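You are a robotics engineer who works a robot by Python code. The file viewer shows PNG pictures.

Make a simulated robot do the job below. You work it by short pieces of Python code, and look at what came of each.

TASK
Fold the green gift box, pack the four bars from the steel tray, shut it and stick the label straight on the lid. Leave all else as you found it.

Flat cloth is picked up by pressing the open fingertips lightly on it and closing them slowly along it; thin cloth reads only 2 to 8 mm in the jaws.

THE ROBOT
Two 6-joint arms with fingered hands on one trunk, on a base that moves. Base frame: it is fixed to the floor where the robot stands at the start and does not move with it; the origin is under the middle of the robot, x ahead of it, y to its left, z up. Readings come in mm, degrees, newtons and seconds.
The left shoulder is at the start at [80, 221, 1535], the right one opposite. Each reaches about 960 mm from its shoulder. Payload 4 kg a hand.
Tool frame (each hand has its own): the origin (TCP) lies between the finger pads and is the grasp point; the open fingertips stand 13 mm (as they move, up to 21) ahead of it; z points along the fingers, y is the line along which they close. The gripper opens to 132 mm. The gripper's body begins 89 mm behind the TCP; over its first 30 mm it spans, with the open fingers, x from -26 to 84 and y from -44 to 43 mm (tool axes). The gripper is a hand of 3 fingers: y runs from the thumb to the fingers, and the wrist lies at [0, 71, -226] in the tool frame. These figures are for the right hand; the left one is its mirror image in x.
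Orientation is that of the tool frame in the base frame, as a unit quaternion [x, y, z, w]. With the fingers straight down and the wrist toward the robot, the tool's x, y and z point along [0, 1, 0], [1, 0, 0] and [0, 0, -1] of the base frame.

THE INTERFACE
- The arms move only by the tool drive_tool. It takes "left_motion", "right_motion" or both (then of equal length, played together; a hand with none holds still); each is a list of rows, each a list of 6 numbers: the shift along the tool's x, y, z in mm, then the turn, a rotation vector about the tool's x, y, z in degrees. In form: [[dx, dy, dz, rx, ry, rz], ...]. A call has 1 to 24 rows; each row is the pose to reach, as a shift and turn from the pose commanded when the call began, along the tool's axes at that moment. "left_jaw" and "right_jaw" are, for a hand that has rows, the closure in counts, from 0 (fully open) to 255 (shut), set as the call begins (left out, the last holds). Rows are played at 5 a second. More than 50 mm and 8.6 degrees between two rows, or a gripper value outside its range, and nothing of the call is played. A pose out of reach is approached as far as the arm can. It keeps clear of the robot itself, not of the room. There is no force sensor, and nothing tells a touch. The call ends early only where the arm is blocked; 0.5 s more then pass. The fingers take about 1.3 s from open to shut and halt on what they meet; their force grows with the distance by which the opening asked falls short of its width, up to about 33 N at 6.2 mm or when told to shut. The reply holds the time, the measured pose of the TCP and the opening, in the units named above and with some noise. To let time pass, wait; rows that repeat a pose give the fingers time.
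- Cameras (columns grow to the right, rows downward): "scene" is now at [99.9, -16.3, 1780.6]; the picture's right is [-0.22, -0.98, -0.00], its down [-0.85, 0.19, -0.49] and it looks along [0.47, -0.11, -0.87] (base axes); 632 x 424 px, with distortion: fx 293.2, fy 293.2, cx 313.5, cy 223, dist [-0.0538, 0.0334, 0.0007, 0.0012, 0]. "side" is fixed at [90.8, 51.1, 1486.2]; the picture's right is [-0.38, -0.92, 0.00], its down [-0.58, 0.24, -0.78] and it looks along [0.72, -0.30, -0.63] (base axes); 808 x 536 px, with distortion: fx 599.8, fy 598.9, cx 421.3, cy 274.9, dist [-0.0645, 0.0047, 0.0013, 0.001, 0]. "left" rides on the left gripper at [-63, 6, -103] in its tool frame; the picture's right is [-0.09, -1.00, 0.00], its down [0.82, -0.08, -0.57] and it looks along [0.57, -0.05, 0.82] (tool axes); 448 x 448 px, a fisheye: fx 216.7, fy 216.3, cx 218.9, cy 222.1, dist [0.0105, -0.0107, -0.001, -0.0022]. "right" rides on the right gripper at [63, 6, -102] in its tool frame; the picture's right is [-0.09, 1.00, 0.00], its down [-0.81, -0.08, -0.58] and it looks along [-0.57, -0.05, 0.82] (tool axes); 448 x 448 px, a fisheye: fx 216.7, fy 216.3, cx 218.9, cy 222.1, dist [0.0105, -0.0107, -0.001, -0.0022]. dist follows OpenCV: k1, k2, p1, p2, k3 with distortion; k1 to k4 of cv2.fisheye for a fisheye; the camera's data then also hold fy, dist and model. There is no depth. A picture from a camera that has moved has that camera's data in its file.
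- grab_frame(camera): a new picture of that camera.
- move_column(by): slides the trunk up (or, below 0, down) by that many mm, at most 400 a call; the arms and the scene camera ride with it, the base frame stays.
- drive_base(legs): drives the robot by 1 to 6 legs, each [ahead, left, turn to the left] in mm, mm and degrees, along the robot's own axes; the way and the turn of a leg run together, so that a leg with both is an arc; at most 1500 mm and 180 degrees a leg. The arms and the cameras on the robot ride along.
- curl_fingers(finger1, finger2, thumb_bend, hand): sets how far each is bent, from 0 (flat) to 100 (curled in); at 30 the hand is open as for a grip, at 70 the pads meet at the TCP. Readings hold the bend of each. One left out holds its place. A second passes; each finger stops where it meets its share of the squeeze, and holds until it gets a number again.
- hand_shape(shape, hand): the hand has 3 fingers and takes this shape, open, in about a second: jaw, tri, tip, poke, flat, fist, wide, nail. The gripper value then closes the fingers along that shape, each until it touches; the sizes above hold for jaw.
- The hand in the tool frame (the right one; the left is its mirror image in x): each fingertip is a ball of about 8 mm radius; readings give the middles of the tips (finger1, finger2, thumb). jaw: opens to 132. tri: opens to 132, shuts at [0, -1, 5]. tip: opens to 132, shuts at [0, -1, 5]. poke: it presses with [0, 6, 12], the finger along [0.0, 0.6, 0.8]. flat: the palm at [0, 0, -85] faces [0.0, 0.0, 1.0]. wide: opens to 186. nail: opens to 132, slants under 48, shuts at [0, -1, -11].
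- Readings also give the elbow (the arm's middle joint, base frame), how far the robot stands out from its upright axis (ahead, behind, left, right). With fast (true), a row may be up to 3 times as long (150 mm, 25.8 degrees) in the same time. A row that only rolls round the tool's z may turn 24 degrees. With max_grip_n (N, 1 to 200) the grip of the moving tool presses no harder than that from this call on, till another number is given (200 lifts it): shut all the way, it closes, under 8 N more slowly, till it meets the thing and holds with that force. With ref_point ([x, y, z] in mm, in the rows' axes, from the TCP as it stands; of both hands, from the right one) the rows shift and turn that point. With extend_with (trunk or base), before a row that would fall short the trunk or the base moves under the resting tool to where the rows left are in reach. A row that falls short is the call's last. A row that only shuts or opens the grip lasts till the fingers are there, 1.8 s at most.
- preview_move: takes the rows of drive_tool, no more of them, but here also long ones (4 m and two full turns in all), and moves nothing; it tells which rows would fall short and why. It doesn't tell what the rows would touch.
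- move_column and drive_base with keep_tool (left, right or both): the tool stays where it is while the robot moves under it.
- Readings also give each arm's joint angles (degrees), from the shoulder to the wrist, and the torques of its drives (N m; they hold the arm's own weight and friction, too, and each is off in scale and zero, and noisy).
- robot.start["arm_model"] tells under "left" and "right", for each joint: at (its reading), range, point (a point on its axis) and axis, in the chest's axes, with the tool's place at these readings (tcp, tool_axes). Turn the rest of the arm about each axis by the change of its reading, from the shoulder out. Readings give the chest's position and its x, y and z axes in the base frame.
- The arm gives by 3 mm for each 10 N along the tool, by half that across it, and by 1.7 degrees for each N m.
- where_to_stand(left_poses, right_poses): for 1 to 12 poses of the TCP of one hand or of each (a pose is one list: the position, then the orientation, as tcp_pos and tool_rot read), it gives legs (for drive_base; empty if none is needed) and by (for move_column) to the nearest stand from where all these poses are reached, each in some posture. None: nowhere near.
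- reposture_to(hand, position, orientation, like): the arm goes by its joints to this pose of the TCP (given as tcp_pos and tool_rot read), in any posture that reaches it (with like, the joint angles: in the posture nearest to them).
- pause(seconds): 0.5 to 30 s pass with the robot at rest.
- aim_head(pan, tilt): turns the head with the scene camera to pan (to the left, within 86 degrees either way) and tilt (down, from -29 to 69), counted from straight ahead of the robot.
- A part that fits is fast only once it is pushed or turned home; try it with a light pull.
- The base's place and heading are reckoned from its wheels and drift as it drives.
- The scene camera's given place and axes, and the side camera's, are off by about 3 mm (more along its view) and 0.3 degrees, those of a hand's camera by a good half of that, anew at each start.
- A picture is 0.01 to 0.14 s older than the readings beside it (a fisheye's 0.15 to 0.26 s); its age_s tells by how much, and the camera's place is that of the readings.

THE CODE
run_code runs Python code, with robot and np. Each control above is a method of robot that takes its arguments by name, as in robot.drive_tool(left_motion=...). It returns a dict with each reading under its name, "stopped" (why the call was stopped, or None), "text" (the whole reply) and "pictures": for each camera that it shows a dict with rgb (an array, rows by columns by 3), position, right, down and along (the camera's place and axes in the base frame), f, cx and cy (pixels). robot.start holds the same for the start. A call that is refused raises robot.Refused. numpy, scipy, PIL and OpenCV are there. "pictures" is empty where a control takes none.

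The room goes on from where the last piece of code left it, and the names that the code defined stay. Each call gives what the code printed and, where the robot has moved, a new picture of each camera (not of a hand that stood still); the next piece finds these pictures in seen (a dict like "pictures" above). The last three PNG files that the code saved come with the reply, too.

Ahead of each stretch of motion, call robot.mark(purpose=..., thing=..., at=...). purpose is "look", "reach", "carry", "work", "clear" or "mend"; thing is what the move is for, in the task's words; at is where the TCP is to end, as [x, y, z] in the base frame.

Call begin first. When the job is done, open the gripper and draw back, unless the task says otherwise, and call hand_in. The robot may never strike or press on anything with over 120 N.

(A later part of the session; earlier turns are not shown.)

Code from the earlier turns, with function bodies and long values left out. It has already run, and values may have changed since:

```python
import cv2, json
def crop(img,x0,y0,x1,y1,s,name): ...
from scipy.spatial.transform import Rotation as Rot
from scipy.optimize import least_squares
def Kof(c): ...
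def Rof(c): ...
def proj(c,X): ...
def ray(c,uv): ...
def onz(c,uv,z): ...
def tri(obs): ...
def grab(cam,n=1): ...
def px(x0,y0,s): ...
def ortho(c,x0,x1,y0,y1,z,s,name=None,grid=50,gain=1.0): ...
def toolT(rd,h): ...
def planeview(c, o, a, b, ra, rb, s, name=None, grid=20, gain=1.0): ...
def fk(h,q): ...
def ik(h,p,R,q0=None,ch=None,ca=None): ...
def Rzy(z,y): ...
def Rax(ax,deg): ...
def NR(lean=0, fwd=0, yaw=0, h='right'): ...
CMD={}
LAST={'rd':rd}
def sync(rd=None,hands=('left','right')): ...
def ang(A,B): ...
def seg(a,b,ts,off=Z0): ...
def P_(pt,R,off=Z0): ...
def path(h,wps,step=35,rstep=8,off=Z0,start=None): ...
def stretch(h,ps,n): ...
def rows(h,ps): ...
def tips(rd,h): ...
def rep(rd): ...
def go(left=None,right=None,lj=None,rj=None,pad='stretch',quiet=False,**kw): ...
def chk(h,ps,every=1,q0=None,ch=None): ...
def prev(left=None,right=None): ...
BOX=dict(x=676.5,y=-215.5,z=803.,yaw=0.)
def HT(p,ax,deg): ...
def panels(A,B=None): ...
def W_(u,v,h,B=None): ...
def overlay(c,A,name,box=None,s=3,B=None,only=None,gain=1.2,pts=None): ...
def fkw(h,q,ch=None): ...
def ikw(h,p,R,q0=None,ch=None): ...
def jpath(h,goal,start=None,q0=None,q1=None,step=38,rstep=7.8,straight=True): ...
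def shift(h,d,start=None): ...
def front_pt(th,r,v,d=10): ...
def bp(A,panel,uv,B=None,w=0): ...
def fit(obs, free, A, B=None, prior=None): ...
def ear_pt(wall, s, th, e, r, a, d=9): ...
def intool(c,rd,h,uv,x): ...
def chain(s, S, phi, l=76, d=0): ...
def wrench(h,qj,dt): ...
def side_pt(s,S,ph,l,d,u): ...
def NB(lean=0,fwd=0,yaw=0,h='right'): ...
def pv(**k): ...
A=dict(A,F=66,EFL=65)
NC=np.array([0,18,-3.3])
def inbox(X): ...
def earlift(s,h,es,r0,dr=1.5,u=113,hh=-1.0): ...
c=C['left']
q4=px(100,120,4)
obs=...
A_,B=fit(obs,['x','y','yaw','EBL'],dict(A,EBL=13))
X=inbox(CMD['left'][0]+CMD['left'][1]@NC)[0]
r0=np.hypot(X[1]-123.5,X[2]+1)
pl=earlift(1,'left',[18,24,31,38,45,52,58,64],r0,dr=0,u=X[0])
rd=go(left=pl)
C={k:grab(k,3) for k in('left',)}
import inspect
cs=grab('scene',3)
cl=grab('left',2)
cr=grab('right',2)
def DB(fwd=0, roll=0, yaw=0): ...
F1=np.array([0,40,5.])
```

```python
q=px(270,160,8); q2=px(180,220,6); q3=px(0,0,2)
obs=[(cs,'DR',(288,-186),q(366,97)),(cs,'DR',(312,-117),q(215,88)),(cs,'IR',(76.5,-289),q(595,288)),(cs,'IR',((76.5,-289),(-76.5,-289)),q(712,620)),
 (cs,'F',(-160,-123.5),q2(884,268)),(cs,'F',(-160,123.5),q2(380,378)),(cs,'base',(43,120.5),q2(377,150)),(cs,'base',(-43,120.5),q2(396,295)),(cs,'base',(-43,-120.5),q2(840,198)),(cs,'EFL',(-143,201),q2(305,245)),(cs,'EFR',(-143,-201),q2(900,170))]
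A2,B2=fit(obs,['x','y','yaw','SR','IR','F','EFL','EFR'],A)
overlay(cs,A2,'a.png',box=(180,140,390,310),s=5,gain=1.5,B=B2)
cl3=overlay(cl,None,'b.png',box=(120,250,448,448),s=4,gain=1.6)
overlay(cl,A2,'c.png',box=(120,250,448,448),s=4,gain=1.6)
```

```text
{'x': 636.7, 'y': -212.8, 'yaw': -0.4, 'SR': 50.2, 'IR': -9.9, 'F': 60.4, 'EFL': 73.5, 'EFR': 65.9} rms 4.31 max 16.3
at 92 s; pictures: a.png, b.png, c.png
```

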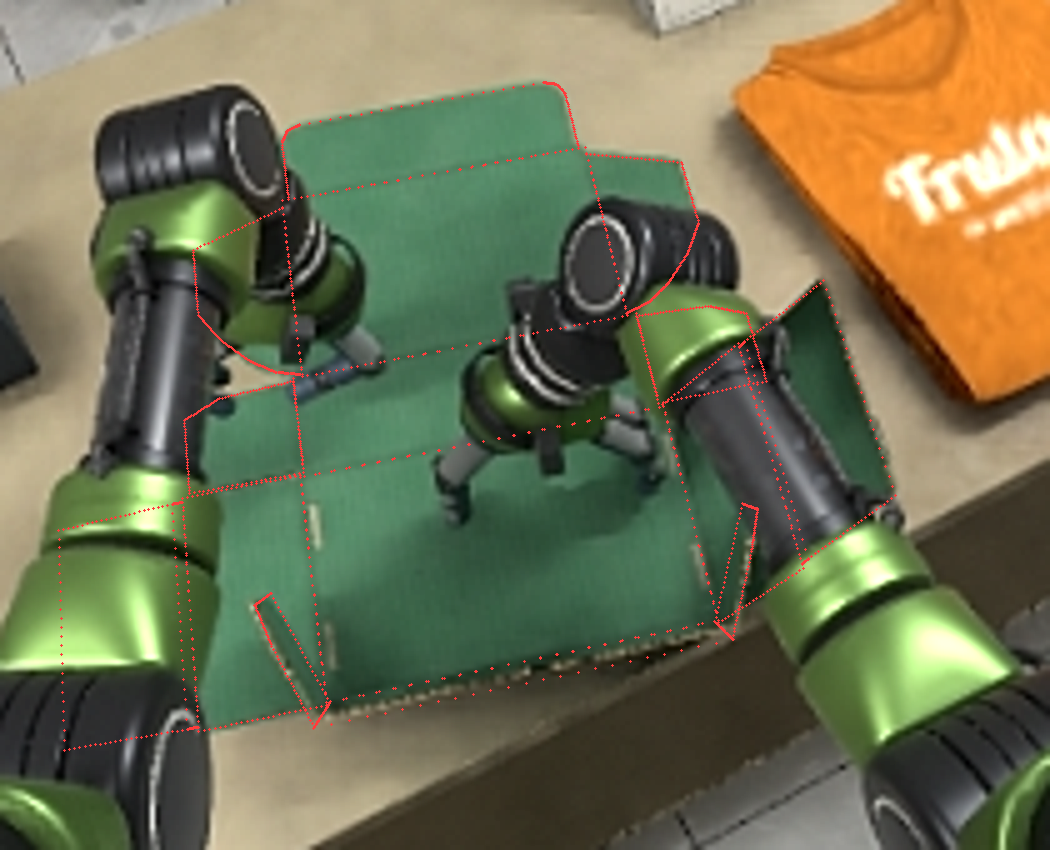

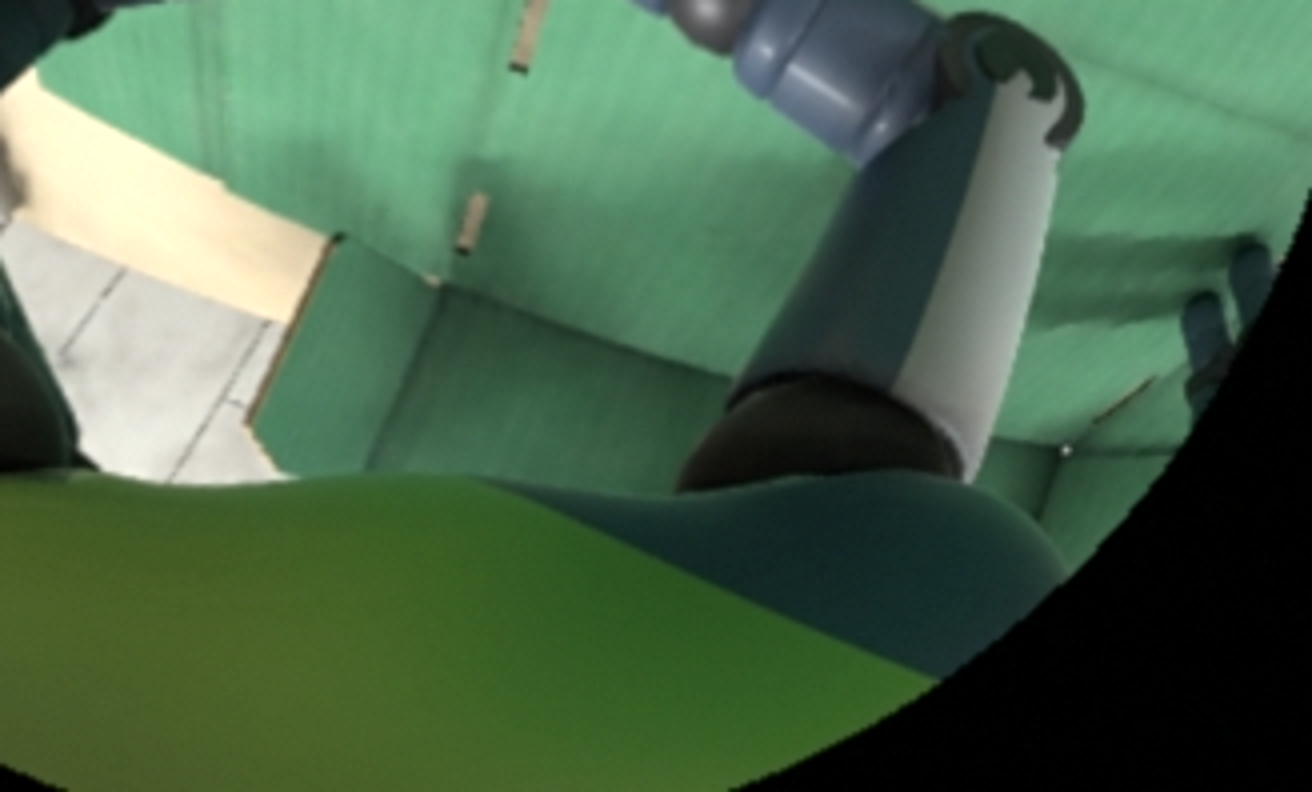

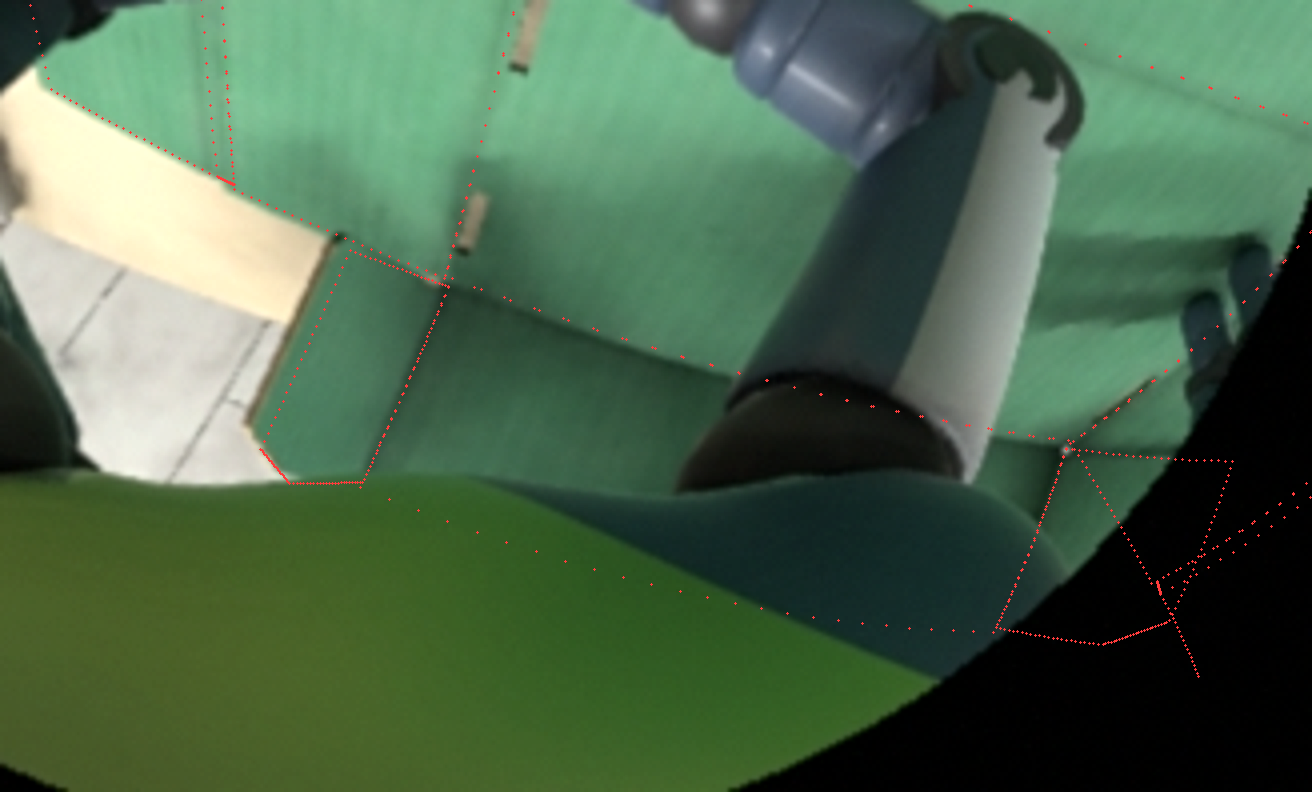

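```python
A.update(SR=50,PR=0,IR=0,F=67,EFL=66,EFR=67)
def tipy(c): return 74-66*c/255
def pip(ty,tz=5):
    b=np.array([33,-88.]); t=np.array([ty,tz]); d=np.linalg.norm(t-b); a=np.arctan2(t[0]-b[0],t[1]-b[1])+np.arccos(min(1,(54**2+d*d-51**2)/(2*54*d)))
    return b+54*np.array([np.sin(a),np.cos(a)])
def spheres(h,T,c,q=None,ty=None):
    S=[]; N=[]
    for x,sg,nm in((12,1,'f1'),(-12,1,'f2'),(0,-1,'th')):
        y=tipy(c) if ty is None else ty[sg<0]; t=np.array([y,5.]); P=pip(y); b=np.array([33,-88.])
        for k,(pt,r) in enumerate([(t,8),(t*.75+P*.25,8.5),(t*.5+P*.5,9),(t*.25+P*.75,9.5),(P,12),(P*.66+b*.34,12),(P*.33+b*.67,12),(b,14)]):
            S.append([x,sg*pt[0],pt[1],r]); N.append(nm+str(k))
    m=1 if h=='right' else -1
    for nm,s in(('palm',[0,17,-108,27]),('palm',[0,-17,-108,27]),('body',[0,15,-145,42]),('cam',[m*63,6,-108,22]),('cam',[m*45,6,-115,20]),('neck',[0,45,-185,42]),('wrist',[0,71,-226,50])): S.append(s); N.append(nm)
    S=np.array(S,float); S[:,:3]=S[:,:3]@T[1].T+T[0]
    if q is not None:
        w=S[-1,:3]; el=elbow(h,q)
        S=np.r_[S,[np.r_[w+(el-w)*t,42] for t in(.2,.4,.6,.8,1)]]; N+=['arm']*5
    return S,N
def elbow(h,q): return fkw(h,q)[2][3]
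print(elbow('left',LAST['rd']['left_joint angles']),LAST['rd']['left_elbow'])
def pdist(X,T,poly):
    L=(X-T[:3,3])@T[:3,:3]; Pl=((poly-T[:3,3])@T[:3,:3])[:,:2].astype(np.float32)
    d=np.array([-min(0,cv2.pointPolygonTest(Pl.reshape(-1,1,2),(float(a),float(b)),True)) for a,b in L[:,:2]])
    return np.hypot(d,L[:,2])
def clr(h,ps,c,A_,skip=(),B=None,lim=12):
    res={}
    for i,T in enumerate(ps):
        S,N=spheres(h,T,c[i] if np.ndim(c) else c); a=A_[i] if isinstance(A_,list) else A_
        D={k:pdist(S[:,:3],*v)-S[:,3]-1 for k,v in panels(a,B).items() if k not in skip}; D['table']=S[:,2]-S[:,3]-800
        for k,d in D.items():
            j=d.argmin()
            if d[j]<lim and (k not in res or d[j]<res[k][0]): res[k]=(round(float(d[j]),1),i,N[j])
    print(h,'clear',res)
def clr2(L,R,cl_,cr_):
    n=max(len(L),len(R)); L=stretch('left',L,n) if len(L)>1 else L*n; R=stretch('right',R,n) if len(R)>1 else R*n
    ql=LAST['rd']['left_joint angles']; qr=LAST['rd']['right_joint angles']; best=(1e9,)
    for i in range(n):
        ql,_=ikw('left',*L[i],q0=ql); qr,_=ikw('right',*R[i],q0=qr)
        a,na=spheres('left',L[i],cl_,ql); b,nb=spheres('right',R[i],cr_,qr)
        D=np.linalg.norm(a[:,None,:3]-b[None,:,:3],axis=2)-a[:,None,3]-b[None,:,3]; j,k=np.unravel_index(D.argmin(),D.shape)
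        if D[j,k]<best[0]: best=(round(float(D[j,k]),1),i,na[j],nb[k])
    print('hands',best)
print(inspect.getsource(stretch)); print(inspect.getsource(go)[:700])
F1=np.array([0,tipy(110),5.])
RL=DB(29); GW=front_pt(66,57,20,d=0)
preW=(GW-RL[:,2]*52,RL)
Lp=path('left',[shift('left',(-15,-5,35))],step=40); Lp+=jpath('left',(preW[0]+[25,8,8],RL),start=Lp[-1]); Lp+=path('left',[preW,(GW,RL,20)],start=Lp[-1])
Rr=NB(27,3); preE=P_(W_(118,-222,14),Rr,F1)
Rp=path('right',[shift('right',(12,0,22)),P_(W_(105,-95,42),NB(5,1),F1),P_(W_(120,-165,40),NB(17,2),F1),P_(W_(119,-213,24),NB(25,3),F1),preE],off=F1,step=30)
print(len(Lp),len(Rp)); chk('left',Lp); chk('right',Rp)
clr('left',Lp,140,A); clr('right',Rp,110,A); clr2(Lp,Rp,140,110); pv(left=Lp,right=Rp)
```

```text
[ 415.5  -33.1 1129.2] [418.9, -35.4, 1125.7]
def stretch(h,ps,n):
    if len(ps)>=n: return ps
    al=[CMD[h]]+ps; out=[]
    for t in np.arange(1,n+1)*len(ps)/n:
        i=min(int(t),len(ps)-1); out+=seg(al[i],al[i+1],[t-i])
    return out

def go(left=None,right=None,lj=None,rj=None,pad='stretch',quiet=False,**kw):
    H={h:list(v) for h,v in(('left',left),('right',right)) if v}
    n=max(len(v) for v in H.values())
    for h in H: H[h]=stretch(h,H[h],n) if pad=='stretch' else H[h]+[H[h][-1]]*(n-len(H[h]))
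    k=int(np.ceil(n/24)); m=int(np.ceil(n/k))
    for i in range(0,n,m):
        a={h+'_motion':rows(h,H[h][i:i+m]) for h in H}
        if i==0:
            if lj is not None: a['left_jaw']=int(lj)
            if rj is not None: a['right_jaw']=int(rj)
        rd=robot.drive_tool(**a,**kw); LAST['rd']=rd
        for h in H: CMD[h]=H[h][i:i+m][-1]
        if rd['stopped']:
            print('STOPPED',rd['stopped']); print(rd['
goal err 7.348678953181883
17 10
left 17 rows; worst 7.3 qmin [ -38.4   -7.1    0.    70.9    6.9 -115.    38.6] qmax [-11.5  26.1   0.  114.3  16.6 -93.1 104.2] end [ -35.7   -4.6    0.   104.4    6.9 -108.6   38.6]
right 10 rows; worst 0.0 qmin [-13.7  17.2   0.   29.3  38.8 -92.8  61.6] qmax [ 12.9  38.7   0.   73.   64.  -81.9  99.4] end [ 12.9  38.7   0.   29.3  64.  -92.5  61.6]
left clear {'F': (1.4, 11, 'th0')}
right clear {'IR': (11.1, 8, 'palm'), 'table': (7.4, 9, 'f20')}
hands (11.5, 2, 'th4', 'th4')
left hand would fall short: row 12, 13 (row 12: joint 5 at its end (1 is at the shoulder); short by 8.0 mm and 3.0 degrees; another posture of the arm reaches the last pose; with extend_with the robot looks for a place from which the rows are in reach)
at 92 s; pictures: scene, side
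```

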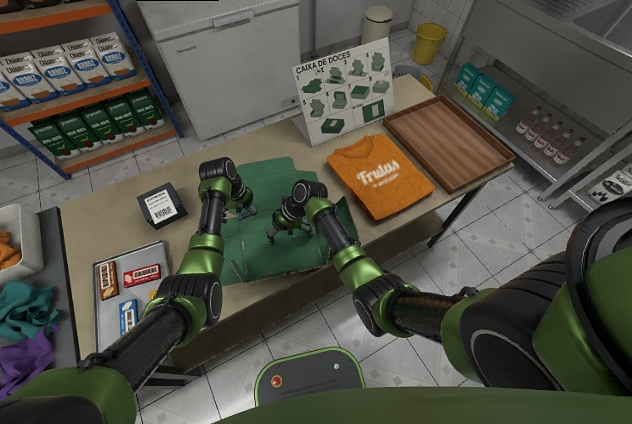

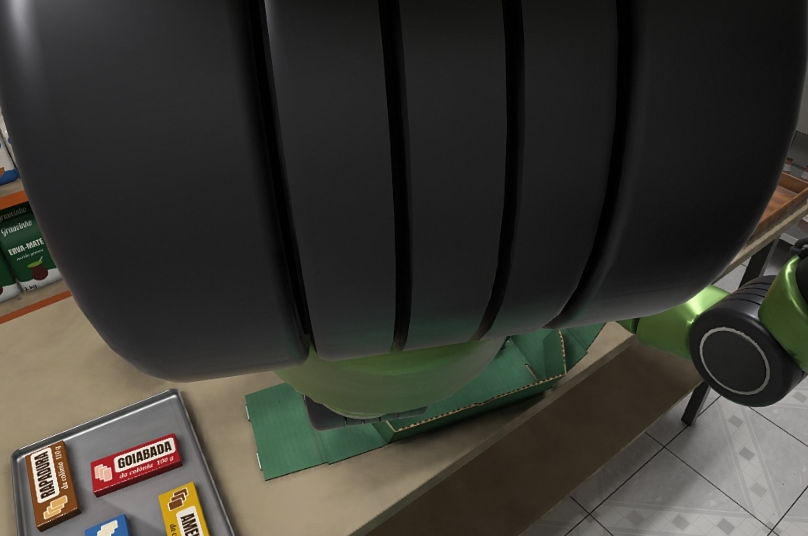

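```python
RL=DB(30); GW=front_pt(66,57,20,d=0)
preW=(front_pt(66,110,20,d=0),DB(37))
Lp=path('left',[shift('left',(-12,0,35))],step=40); Lp+=jpath('left',(preW[0]+[22,8,14],DB(38,0,6)),start=Lp[-1],rstep=8.3); Lp+=path('left',[preW,(GW,RL,20)],start=Lp[-1])
Rp=path('right',[shift('right',(14,-4,22)),P_(W_(110,-100,42),NB(5,1),F1),P_(W_(122,-165,40),NB(17,2),F1),P_(W_(120,-213,24),NB(25,3),F1),preE],off=F1,step=30)
Rq=Rp+[Rp[-1]]*(len(Lp)-len(Rp)-3)
print(len(Lp),len(Rp)); chk('left',Lp); chk('right',Rq)
clr('left',Lp,140,A); clr('right',Rq,110,A); clr2(Lp,Rq,140,110); pv(left=Lp,right=Rq)
def liftT(H,roll): return (GW+[0,0,H],Rax(Rax([0,0,1],BOX['yaw'])@[1,0,0],-roll)@RL)
print(ikw('left',*liftT(38,4)))
```

```text
16 10
left 16 rows; worst 0.0 qmin [ -41.6  -10.1    0.    70.3    1.6 -110.    38.8] qmax [-10.9  26.4   0.  116.4  16.6 -93.1 103.5] end [ -36.1   -5.1    0.   104.7    6.3 -107.7   38.8]
right 13 rows; worst 0.0 qmin [-13.2  17.4   0.   29.3  38.9 -92.7  61.6] qmax [ 12.9  38.7   0.   72.8  64.  -82.   98.9] end [ 12.9  38.7   0.   29.3  64.  -92.5  61.6]
left clear {'F': (3.6, 10, 'th0')}
right clear {'IR': (11.5, 9, 'palm'), 'table': (7.4, 12, 'f20')}
hands (25.4, 2, 'th4', 'th4')
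every row is in reach
(array([ -33.9,   -5.9,    0. ,  111.8,    9.7, -111.7,   37.9]), np.float64(5.317086527737266e-13))
at 92 s; pictures: scene, side
```

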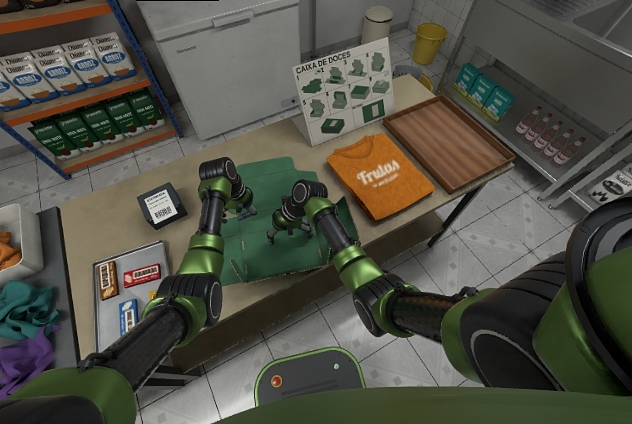

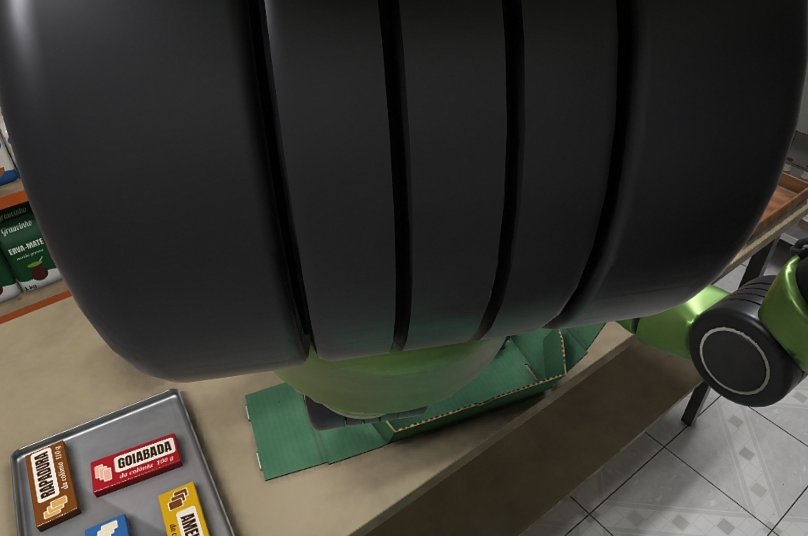

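```python
robot.mark(purpose='reach',thing='front wall of the green gift box',at=[float(x) for x in GW])
rd=robot.hand_shape(shape='jaw',hand='left'); LAST['rd']=rd
Lp=path('left',[shift('left',(-12,0,38))],step=40); Lp+=jpath('left',(preW[0]+[20,8,24],DB(38,0,6)),start=Lp[-1],rstep=8.3); Lp+=path('left',[preW,(GW,RL,20)],start=Lp[-1])
clr('left',Lp,140,A)
rd=go(left=Lp,right=Rq,lj=140,rj=110)
cl=grab('left',2); cr=grab('right',2); cs=grab('scene',2)
overlay(cl,A,'a.png',s=2); overlay(cr,A,'b.png',s=2); overlay(cs,A,'c.png',box=(180,130,420,330),s=4)
```

```text
left clear {}
t 97.4 stopped None chest [132.2, -214.8, 1440.8]
left tcp [ 540.9 -197.9  855.1] err [0.9 1.2 1. ] aerr [ 0.  -0.  -0.3] w 58.9 q [-36.1, -5.7, 0.0, 105.8, 6.1, -107.7, 38.6]
   tips [[576.0, -209.4, 868.7], [573.9, -185.8, 869.3], [509.1, -197.8, 832.0]] local [[-11.9, 37.1, 5.7], [11.8, 35.8, 4.3], [0.4, -39.1, 4.1]] tq [1.36, 5.87, -0.62, 9.28, 0.22, -0.17, 0.24]
right tcp [ 764.  -400.5  839.2] err [ 0.1 -1.1 -1.9] aerr [ 0.3  0.2 -0.1] w 75.3 q [13.1, 36.5, 0.0, 33.6, 64.3, -93.6, 63.4]
   tips [[777.2, -438.2, 814.0], [753.4, -438.4, 813.9], [763.0, -357.7, 856.2]] local [[11.5, 45.5, 5.5], [-12.3, 44.9, 4.7], [0.4, -45.8, 4.5]] tq [-0.75, 20.24, -0.6, 4.89, 0.85, -0.35, -0.12]
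at 97 s; pictures: scene, right, left, side, a.png, b.png, c.png
```

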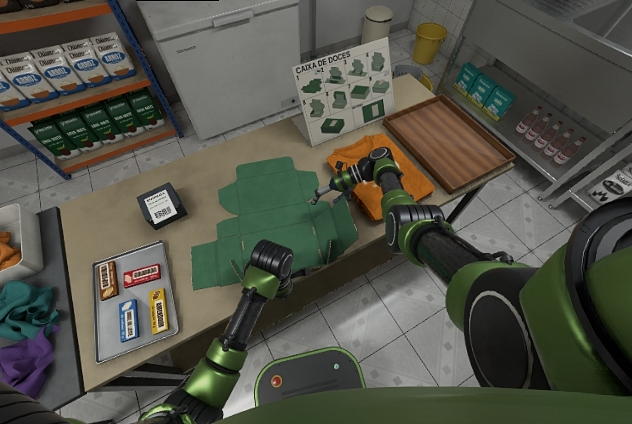

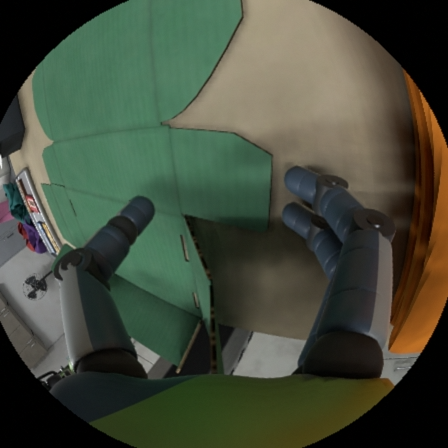

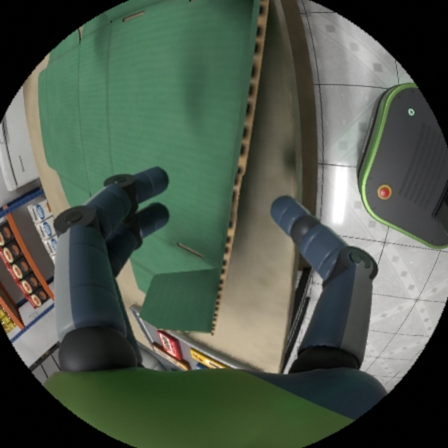

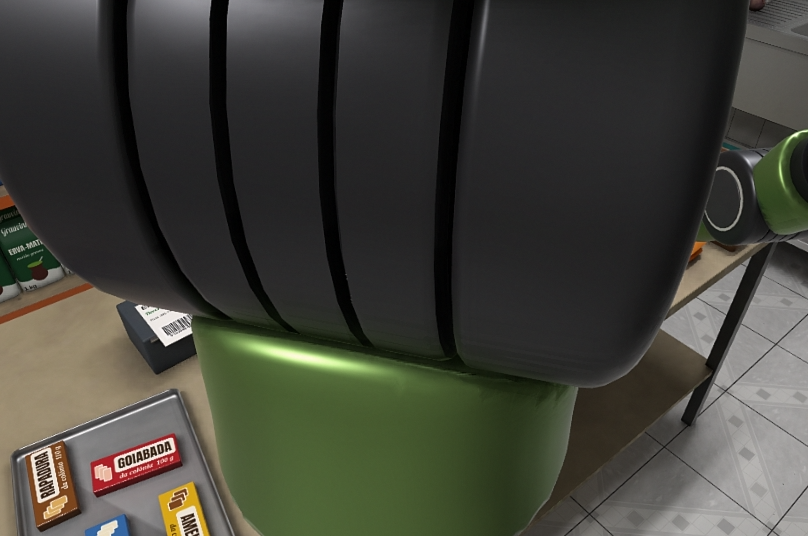

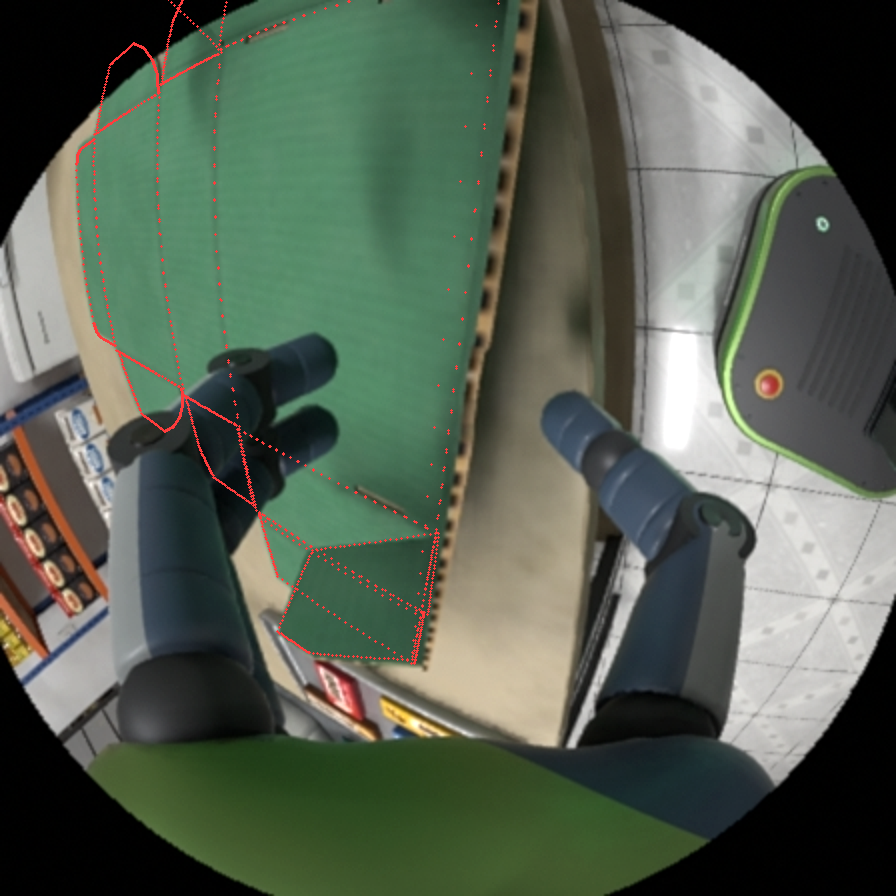

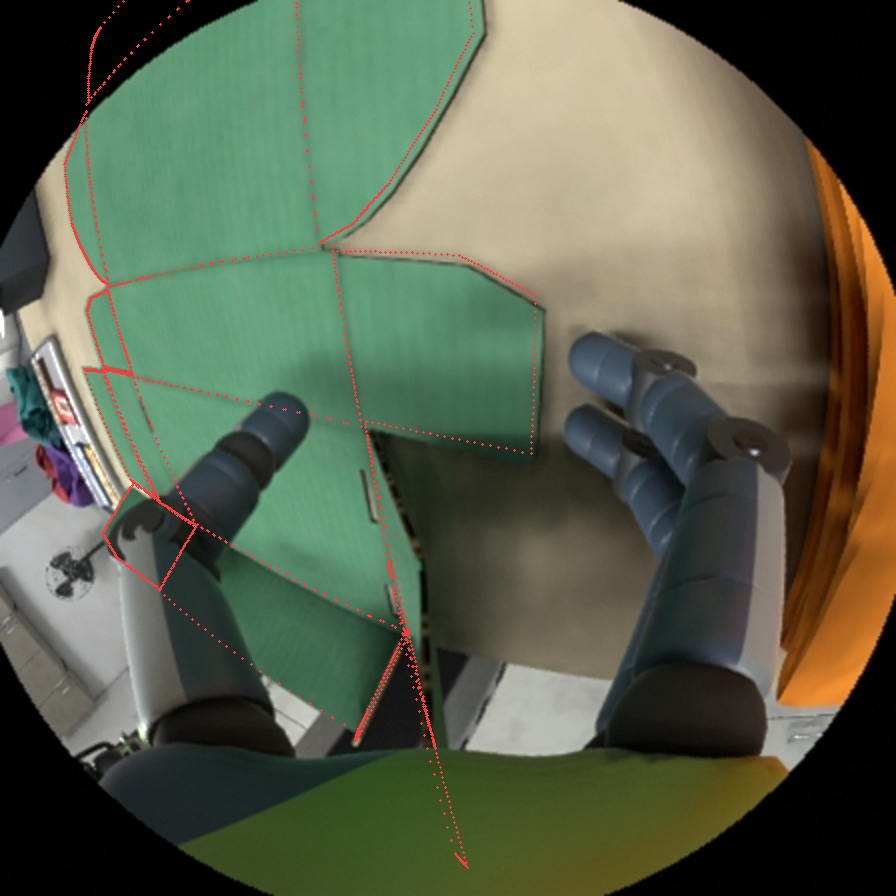

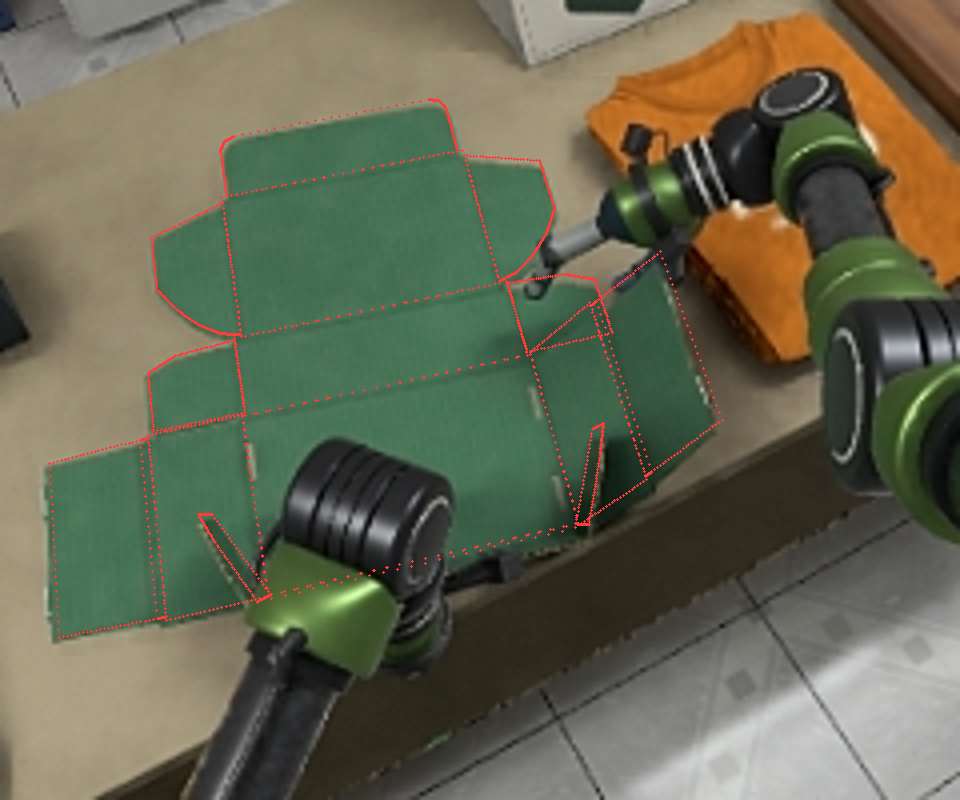

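```python
A.update(F=65,SR=46,PR=6,IR=6)
robot.mark(purpose='work',thing='green gift box: lift the blank to get under the back ear',at=[float(x) for x in liftT(36,3.5)[0]])
rd=go(left=[(GW,RL)],lj=255,max_grip_n=25,quiet=True)
print(rd['left_width'])
rd=go(left=path('left',[liftT(36,3.5)],step=10))
cr=grab('right',2); cs=grab('scene',2)
overlay(cr,None,'b.png',s=2); overlay(cs,None,'c.png',box=(180,130,420,330),s=4)
```

```text
4.1
t 102.1 stopped None chest [132.2, -214.8, 1440.8]
left tcp [ 540.  -196.5  888.3] err [ 0.   2.6 -1.8] aerr [ 0.1  0.1 -0.3] w 4.1 q [-34.0, -6.2, 0.0, 112.0, 9.1, -111.9, 37.6]
   tips [[544.4, -208.5, 886.8], [544.3, -184.8, 885.4], [531.2, -196.9, 881.8]] local [[-11.9, 2.6, 4.1], [11.8, 2.7, 4.1], [0.1, -10.9, 1.2]] tq [2.02, 5.77, -0.55, 10.1, 0.35, -0.14, 0.16]
right tcp [ 764.1 -400.5  839.3] err [ 0.2 -1.1 -1.8] aerr [ 0.3  0.1 -0.1] w 75.3 q [13.1, 36.5, 0.0, 33.6, 64.3, -93.6, 63.4]
   tips [[777.4, -438.2, 814.2], [753.5, -438.4, 813.9], [763.1, -357.7, 856.3]] local [[11.5, 45.5, 5.5], [-12.3, 44.9, 4.7], [0.4, -45.8, 4.5]] tq [-0.63, 19.64, -0.42, 5.07, 0.8, -0.33, -0.16]
at 102 s; pictures: scene, left, side, b.png, c.png
```

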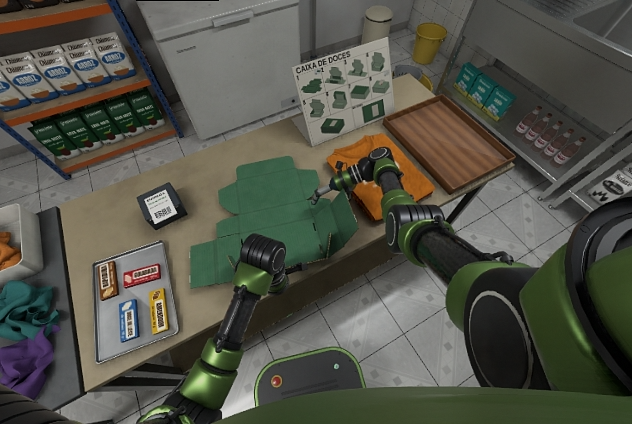

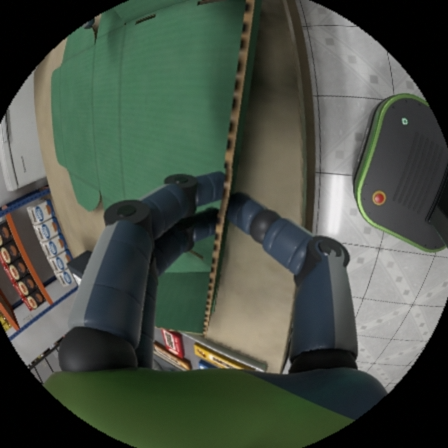

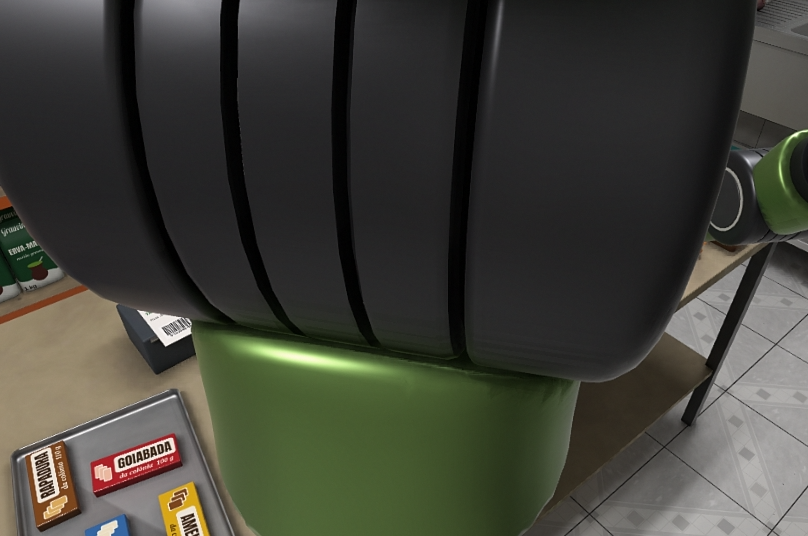

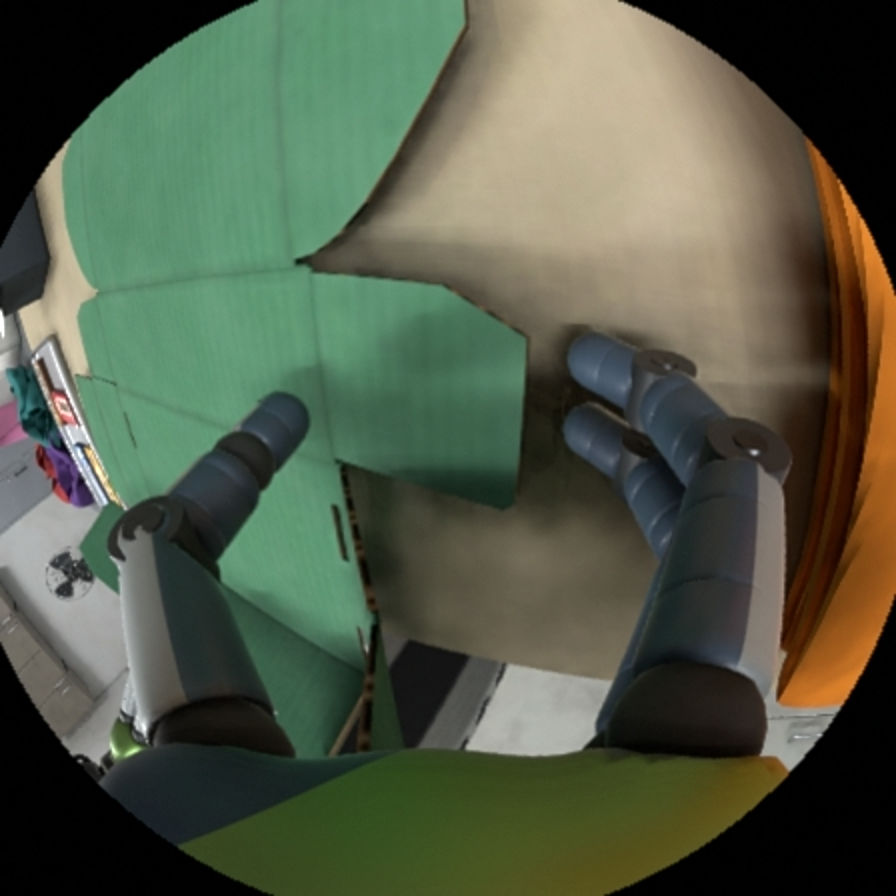

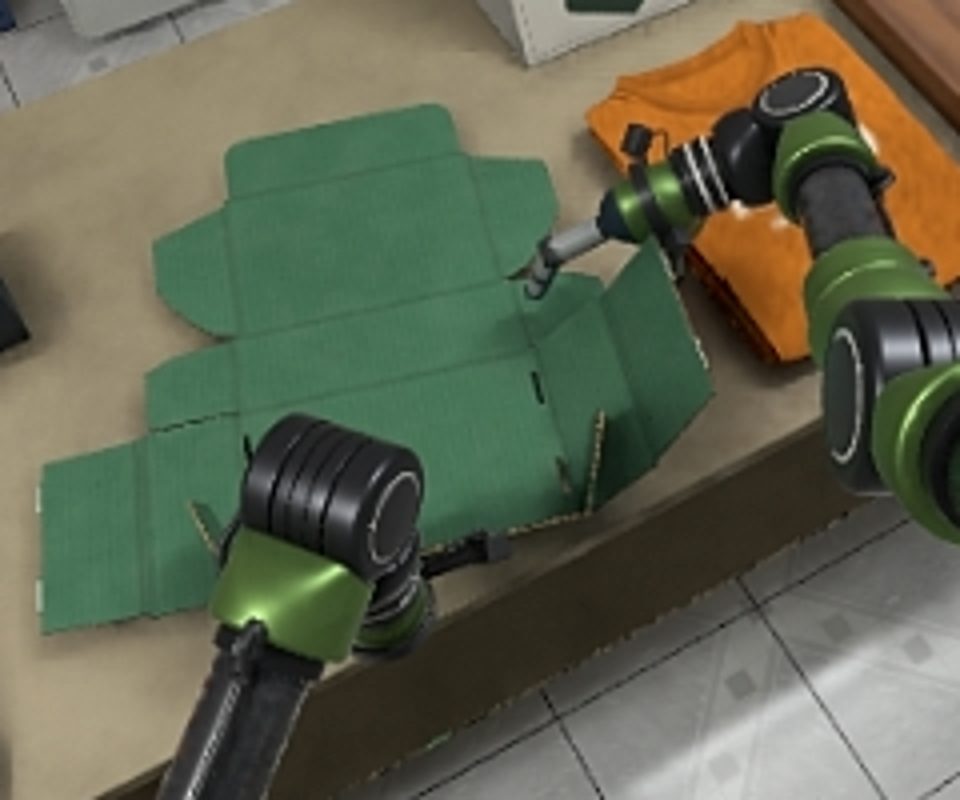

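```python
q=px(0,0,2)
flat=[(335,254),(468,266),(545,309),(537,458),(370,428),(484,32)]
now=[(312,270),(445,286),(528,338),(512,506),(342,461),(467,25)]
X0=np.array([onz(cr,q(*p),802.5) for p in flat]); print([inbox(x).round(1) for x in X0])
def pnp(c,X0,pix):
    m=X0.mean(0)
    def un(x): return (X0-m)@Rot.from_rotvec(x[3:]).as_matrix().T+m+x[:3]
    def f(x):
        r=[]
        for X,p in zip(un(x),pix):
            d=ray(c,p); Y=X-c['position']; r+=list(Y-d*(Y@d))
        return r
    s=least_squares(f,np.zeros(6)); print('shift',s.x[:3],'rot',np.degrees(s.x[3:]),'res',np.abs(s.fun).max()); return un(s.x)
X1=pnp(cr,X0[:5],[q(*p) for p in now[:5]]); print([inbox(x).round(1) for x in X1])
X1=pnp(cr,X0,[q(*p) for p in now]); print([inbox(x).round(1) for x in X1])
```

```text
[array([[ 157. , -124.9,    0.5]]), array([[ 151.5, -179.1,    0.5]]), array([[ 139.2, -204.3,    0.5]]), array([[  83.8, -203.7,    0.5]]), array([[  81.1, -128.8,    0.5]]), array([[ 228.4, -189.7,    0.5]])]
shift [-3.1 -0.2 19.7] rot [-3.2  6.   0.1] res 0.5868560178684703
[array([[ 153.5, -125.2,   14.3]]), array([[ 148.2, -179.3,   17.7]]), array([[ 136.1, -204.5,   20.3]]), array([[  81.1, -203.7,   26.1]]), array([[  78. , -129. ,   22.4]])]
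shift [-2.6 -0.8 19.7] rot [-4.   5.   0.2] res 0.9339592302688438
[array([[ 154. , -125.8,   15.5]]), array([[ 148.9, -179.8,   19.7]]), array([[ 136.8, -205. ,   22.5]]), array([[  81.7, -204.4,   27.3]]), array([[  78.4, -129.7,   22.4]]), array([[ 225.7, -190.3,   13.6]])]
at 102 s; pictures: none, as the robot has not moved
```

```python
def liftT(H,roll,fw=30): return (GW+[0,0,H],Rax(Rax([0,0,1],BOX['yaw'])@[1,0,0],-roll)@DB(fw))
Lp=path('left',[liftT(49,6,32.5)],step=7)
Rp=path('right',[P_(W_(120,-217,10.5),NB(26.5,2),F1),P_(W_(120,-214,10.5),NB(26,1.5),F1),P_(W_(120,-186,10.5),NB(26,0),F1)],off=F1,step=10)
chk('left',Lp); chk('right',Rp)
robot.mark(purpose='reach',thing='back right ear of the green gift box',at=[float(x) for x in Rp[-1][0]])
rd=go(left=Lp,right=Rp,pad='hold')
cr=grab('right',2); cs=grab('scene',2)
overlay(cr,None,'b.png',s=2); overlay(cs,None,'c.png',box=(180,130,420,330),s=4)
```

```text
left 2 rows; worst 0.0 qmin [ -34.1   -7.6    0.   113.3    9.5 -110.8   37.8] qmax [ -33.9   -6.7    0.   114.9    9.8 -109.9   38. ] end [ -33.9   -7.6    0.   114.9    9.8 -109.9   37.8]
right 5 rows; worst 0.0 qmin [  8.8  40.3   0.   25.2  63.3 -91.1  60.9] qmax [ 12.2  40.7   0.   26.2  64.1 -89.1  64.6] end [  8.8  40.3   0.   26.2  64.1 -89.1  64.6]
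t 104.3 stopped None chest [132.3, -214.6, 1440.8]
left tcp [ 540.6 -197.1  901.7] err [ 0.6  2.  -1.4] aerr [ 0.1  0.  -0.6] w 4.0 q [-33.7, -8.3, 0.0, 115.7, 9.6, -109.9, 37.2]
   tips [[545.1, -209.1, 900.9], [545.0, -185.5, 898.5], [532.1, -197.8, 894.9]] local [[-11.9, 2.6, 4.1], [11.8, 2.7, 4.1], [0.1, -10.9, 1.2]] tq [1.29, 5.7, -0.76, 9.79, 0.37, 0.04, 0.16]
right tcp [ 766.7 -365.3  836.2] err [ 0.  -2.4 -0.8] aerr [0.1 0.  0.1] w 75.5 q [8.9, 38.3, 0.0, 30.3, 64.2, -90.0, 66.3]
   tips [[779.0, -405.0, 811.5], [755.0, -403.7, 812.2], [766.4, -322.2, 852.3]] local [[11.7, 46.7, 4.6], [-12.3, 44.9, 4.7], [0.4, -45.8, 4.5]] tq [-0.72, 20.14, -0.61, 4.8, 0.82, -0.5, -0.05]
at 104 s; pictures: scene, right, left, side, b.png, c.png
```

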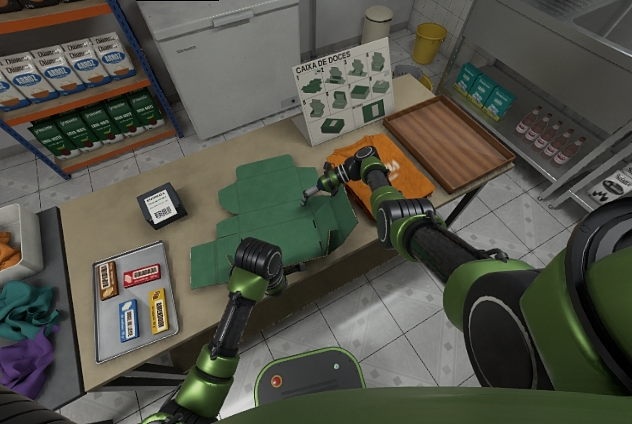

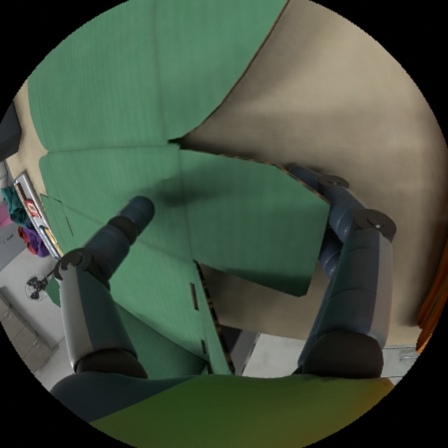

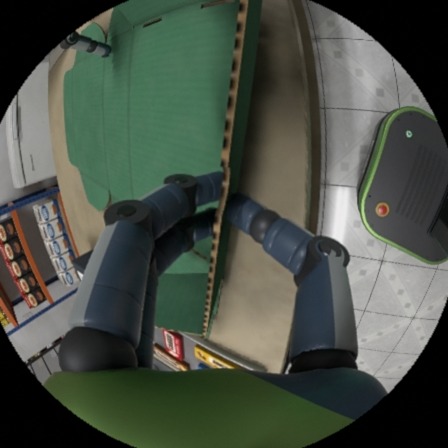

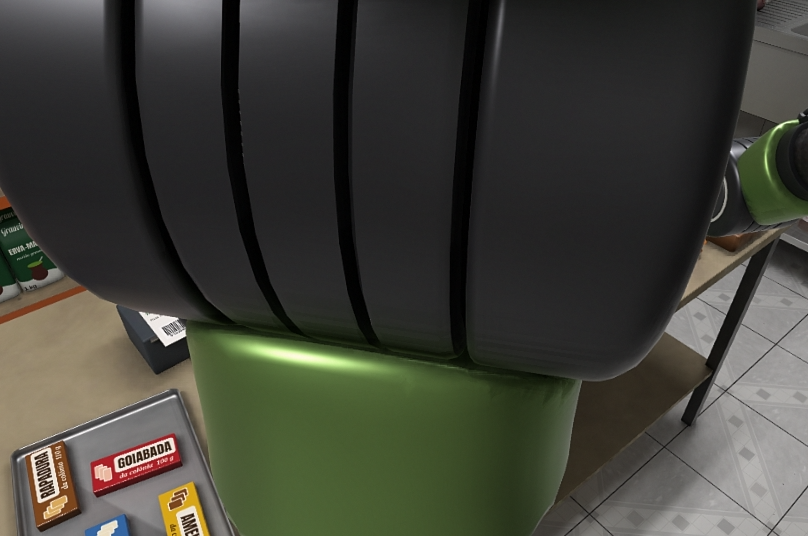

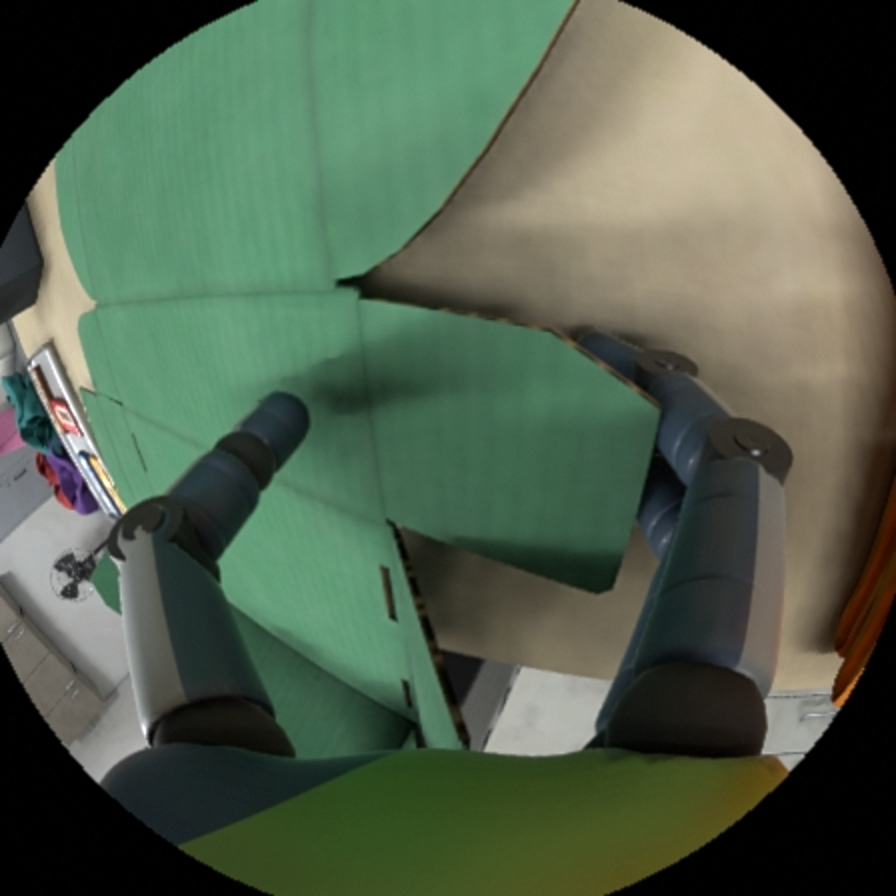

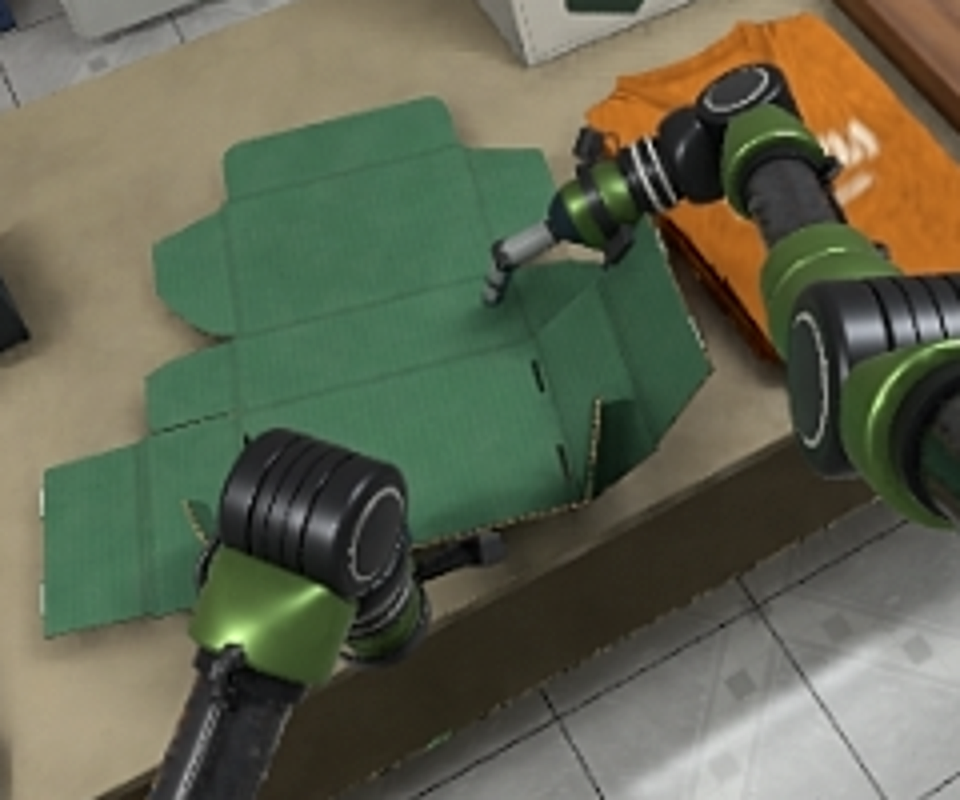

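```python
Lp=path('left',[liftT(8,0.8,30),(GW+[0,0,-1.5],RL,5)],step=11)
def earT(e,lean,a=57,u=120): return P_(ear_pt('B',-1,0,e,u-81,a,d=10),NB(lean,0),F1)
Rp=seg(CMD['right'],P_(W_(120,-179,11.5),NB(26,0),F1),np.arange(1,len(Lp)+1)/len(Lp),F1)
Rp+=[earT(e,l,u=121) for e,l in((29,25),(37,23),(46,20),(55,17),(65,14),(75,11))]
print([inbox(T[0]+T[1]@F1).round(0) for T in Rp]); chk('right',Rp); clr('right',Rp,110,A,skip=('EBR',))
robot.mark(purpose='work',thing='fold the back right ear of the green gift box',at=[float(x) for x in Rp[-1][0]])
rd=go(left=Lp,right=Rp,pad='hold')
cr=grab('right',2); cs=grab('scene',2)
A['EBR']=78
overlay(cr,A,'b.png',s=2); overlay(cs,None,'c.png',box=(180,130,420,330),s=4)
```

```text
[array([[ 120., -185.,   11.]]), array([[ 120., -184.,   11.]]), array([[ 120., -182.,   11.]]), array([[ 120., -181.,   11.]]), array([[ 120., -180.,   11.]]), array([[ 120., -179.,   11.]]), array([[ 121., -178.,   19.]]), array([[ 121., -175.,   26.]]), array([[ 121., -170.,   34.]]), array([[ 121., -164.,   41.]]), array([[ 121., -157.,   47.]]), array([[ 121., -148.,   52.]])]
right 12 rows; worst 0.0 qmin [ -0.5  30.6   0.   26.5  51.1 -90.   64.8] qmax [  8.7  40.1   0.   55.3  64.4 -88.   86.5] end [ -0.5  30.6   0.   55.3  51.1 -88.   86.5]
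right clear {'IR': (10.7, 0, 'body'), 'table': (4.7, 0, 'f10')}
t 108.0 stopped None chest [131.7, -214.4, 1440.9]
left tcp [ 541.9 -197.4  852.9] err [1.9 1.7 0.3] aerr [-0.3 -0.2  0.1] w 4.0 q [-36.0, -5.8, 0.0, 105.6, 6.4, -107.3, 38.7]
   tips [[546.4, -209.2, 850.7], [546.1, -185.5, 850.7], [533.1, -197.5, 846.4]] local [[-11.9, 2.6, 4.1], [11.8, 2.7, 4.1], [0.1, -10.9, 1.2]] tq [1.64, 5.1, -0.72, 7.25, 0.27, -0.13, 0.14]
right tcp [ 766.5 -321.9  866.4] err [-0.5 -2.1 -1.7] aerr [ 0.5 -0.3  0. ] w 74.4 q [-0.3, 29.6, 0.0, 57.3, 51.4, -88.5, 86.7]
   tips [[779.6, -365.5, 853.2], [754.9, -365.2, 852.8], [766.2, -276.1, 871.1]] local [[12.3, 45.6, 4.3], [-12.3, 44.9, 4.7], [0.4, -45.8, 4.5]] tq [-1.26, 19.14, -0.57, 5.77, 0.84, -0.09, -0.08]
at 108 s; pictures: scene, right, left, side, b.png, c.png
```

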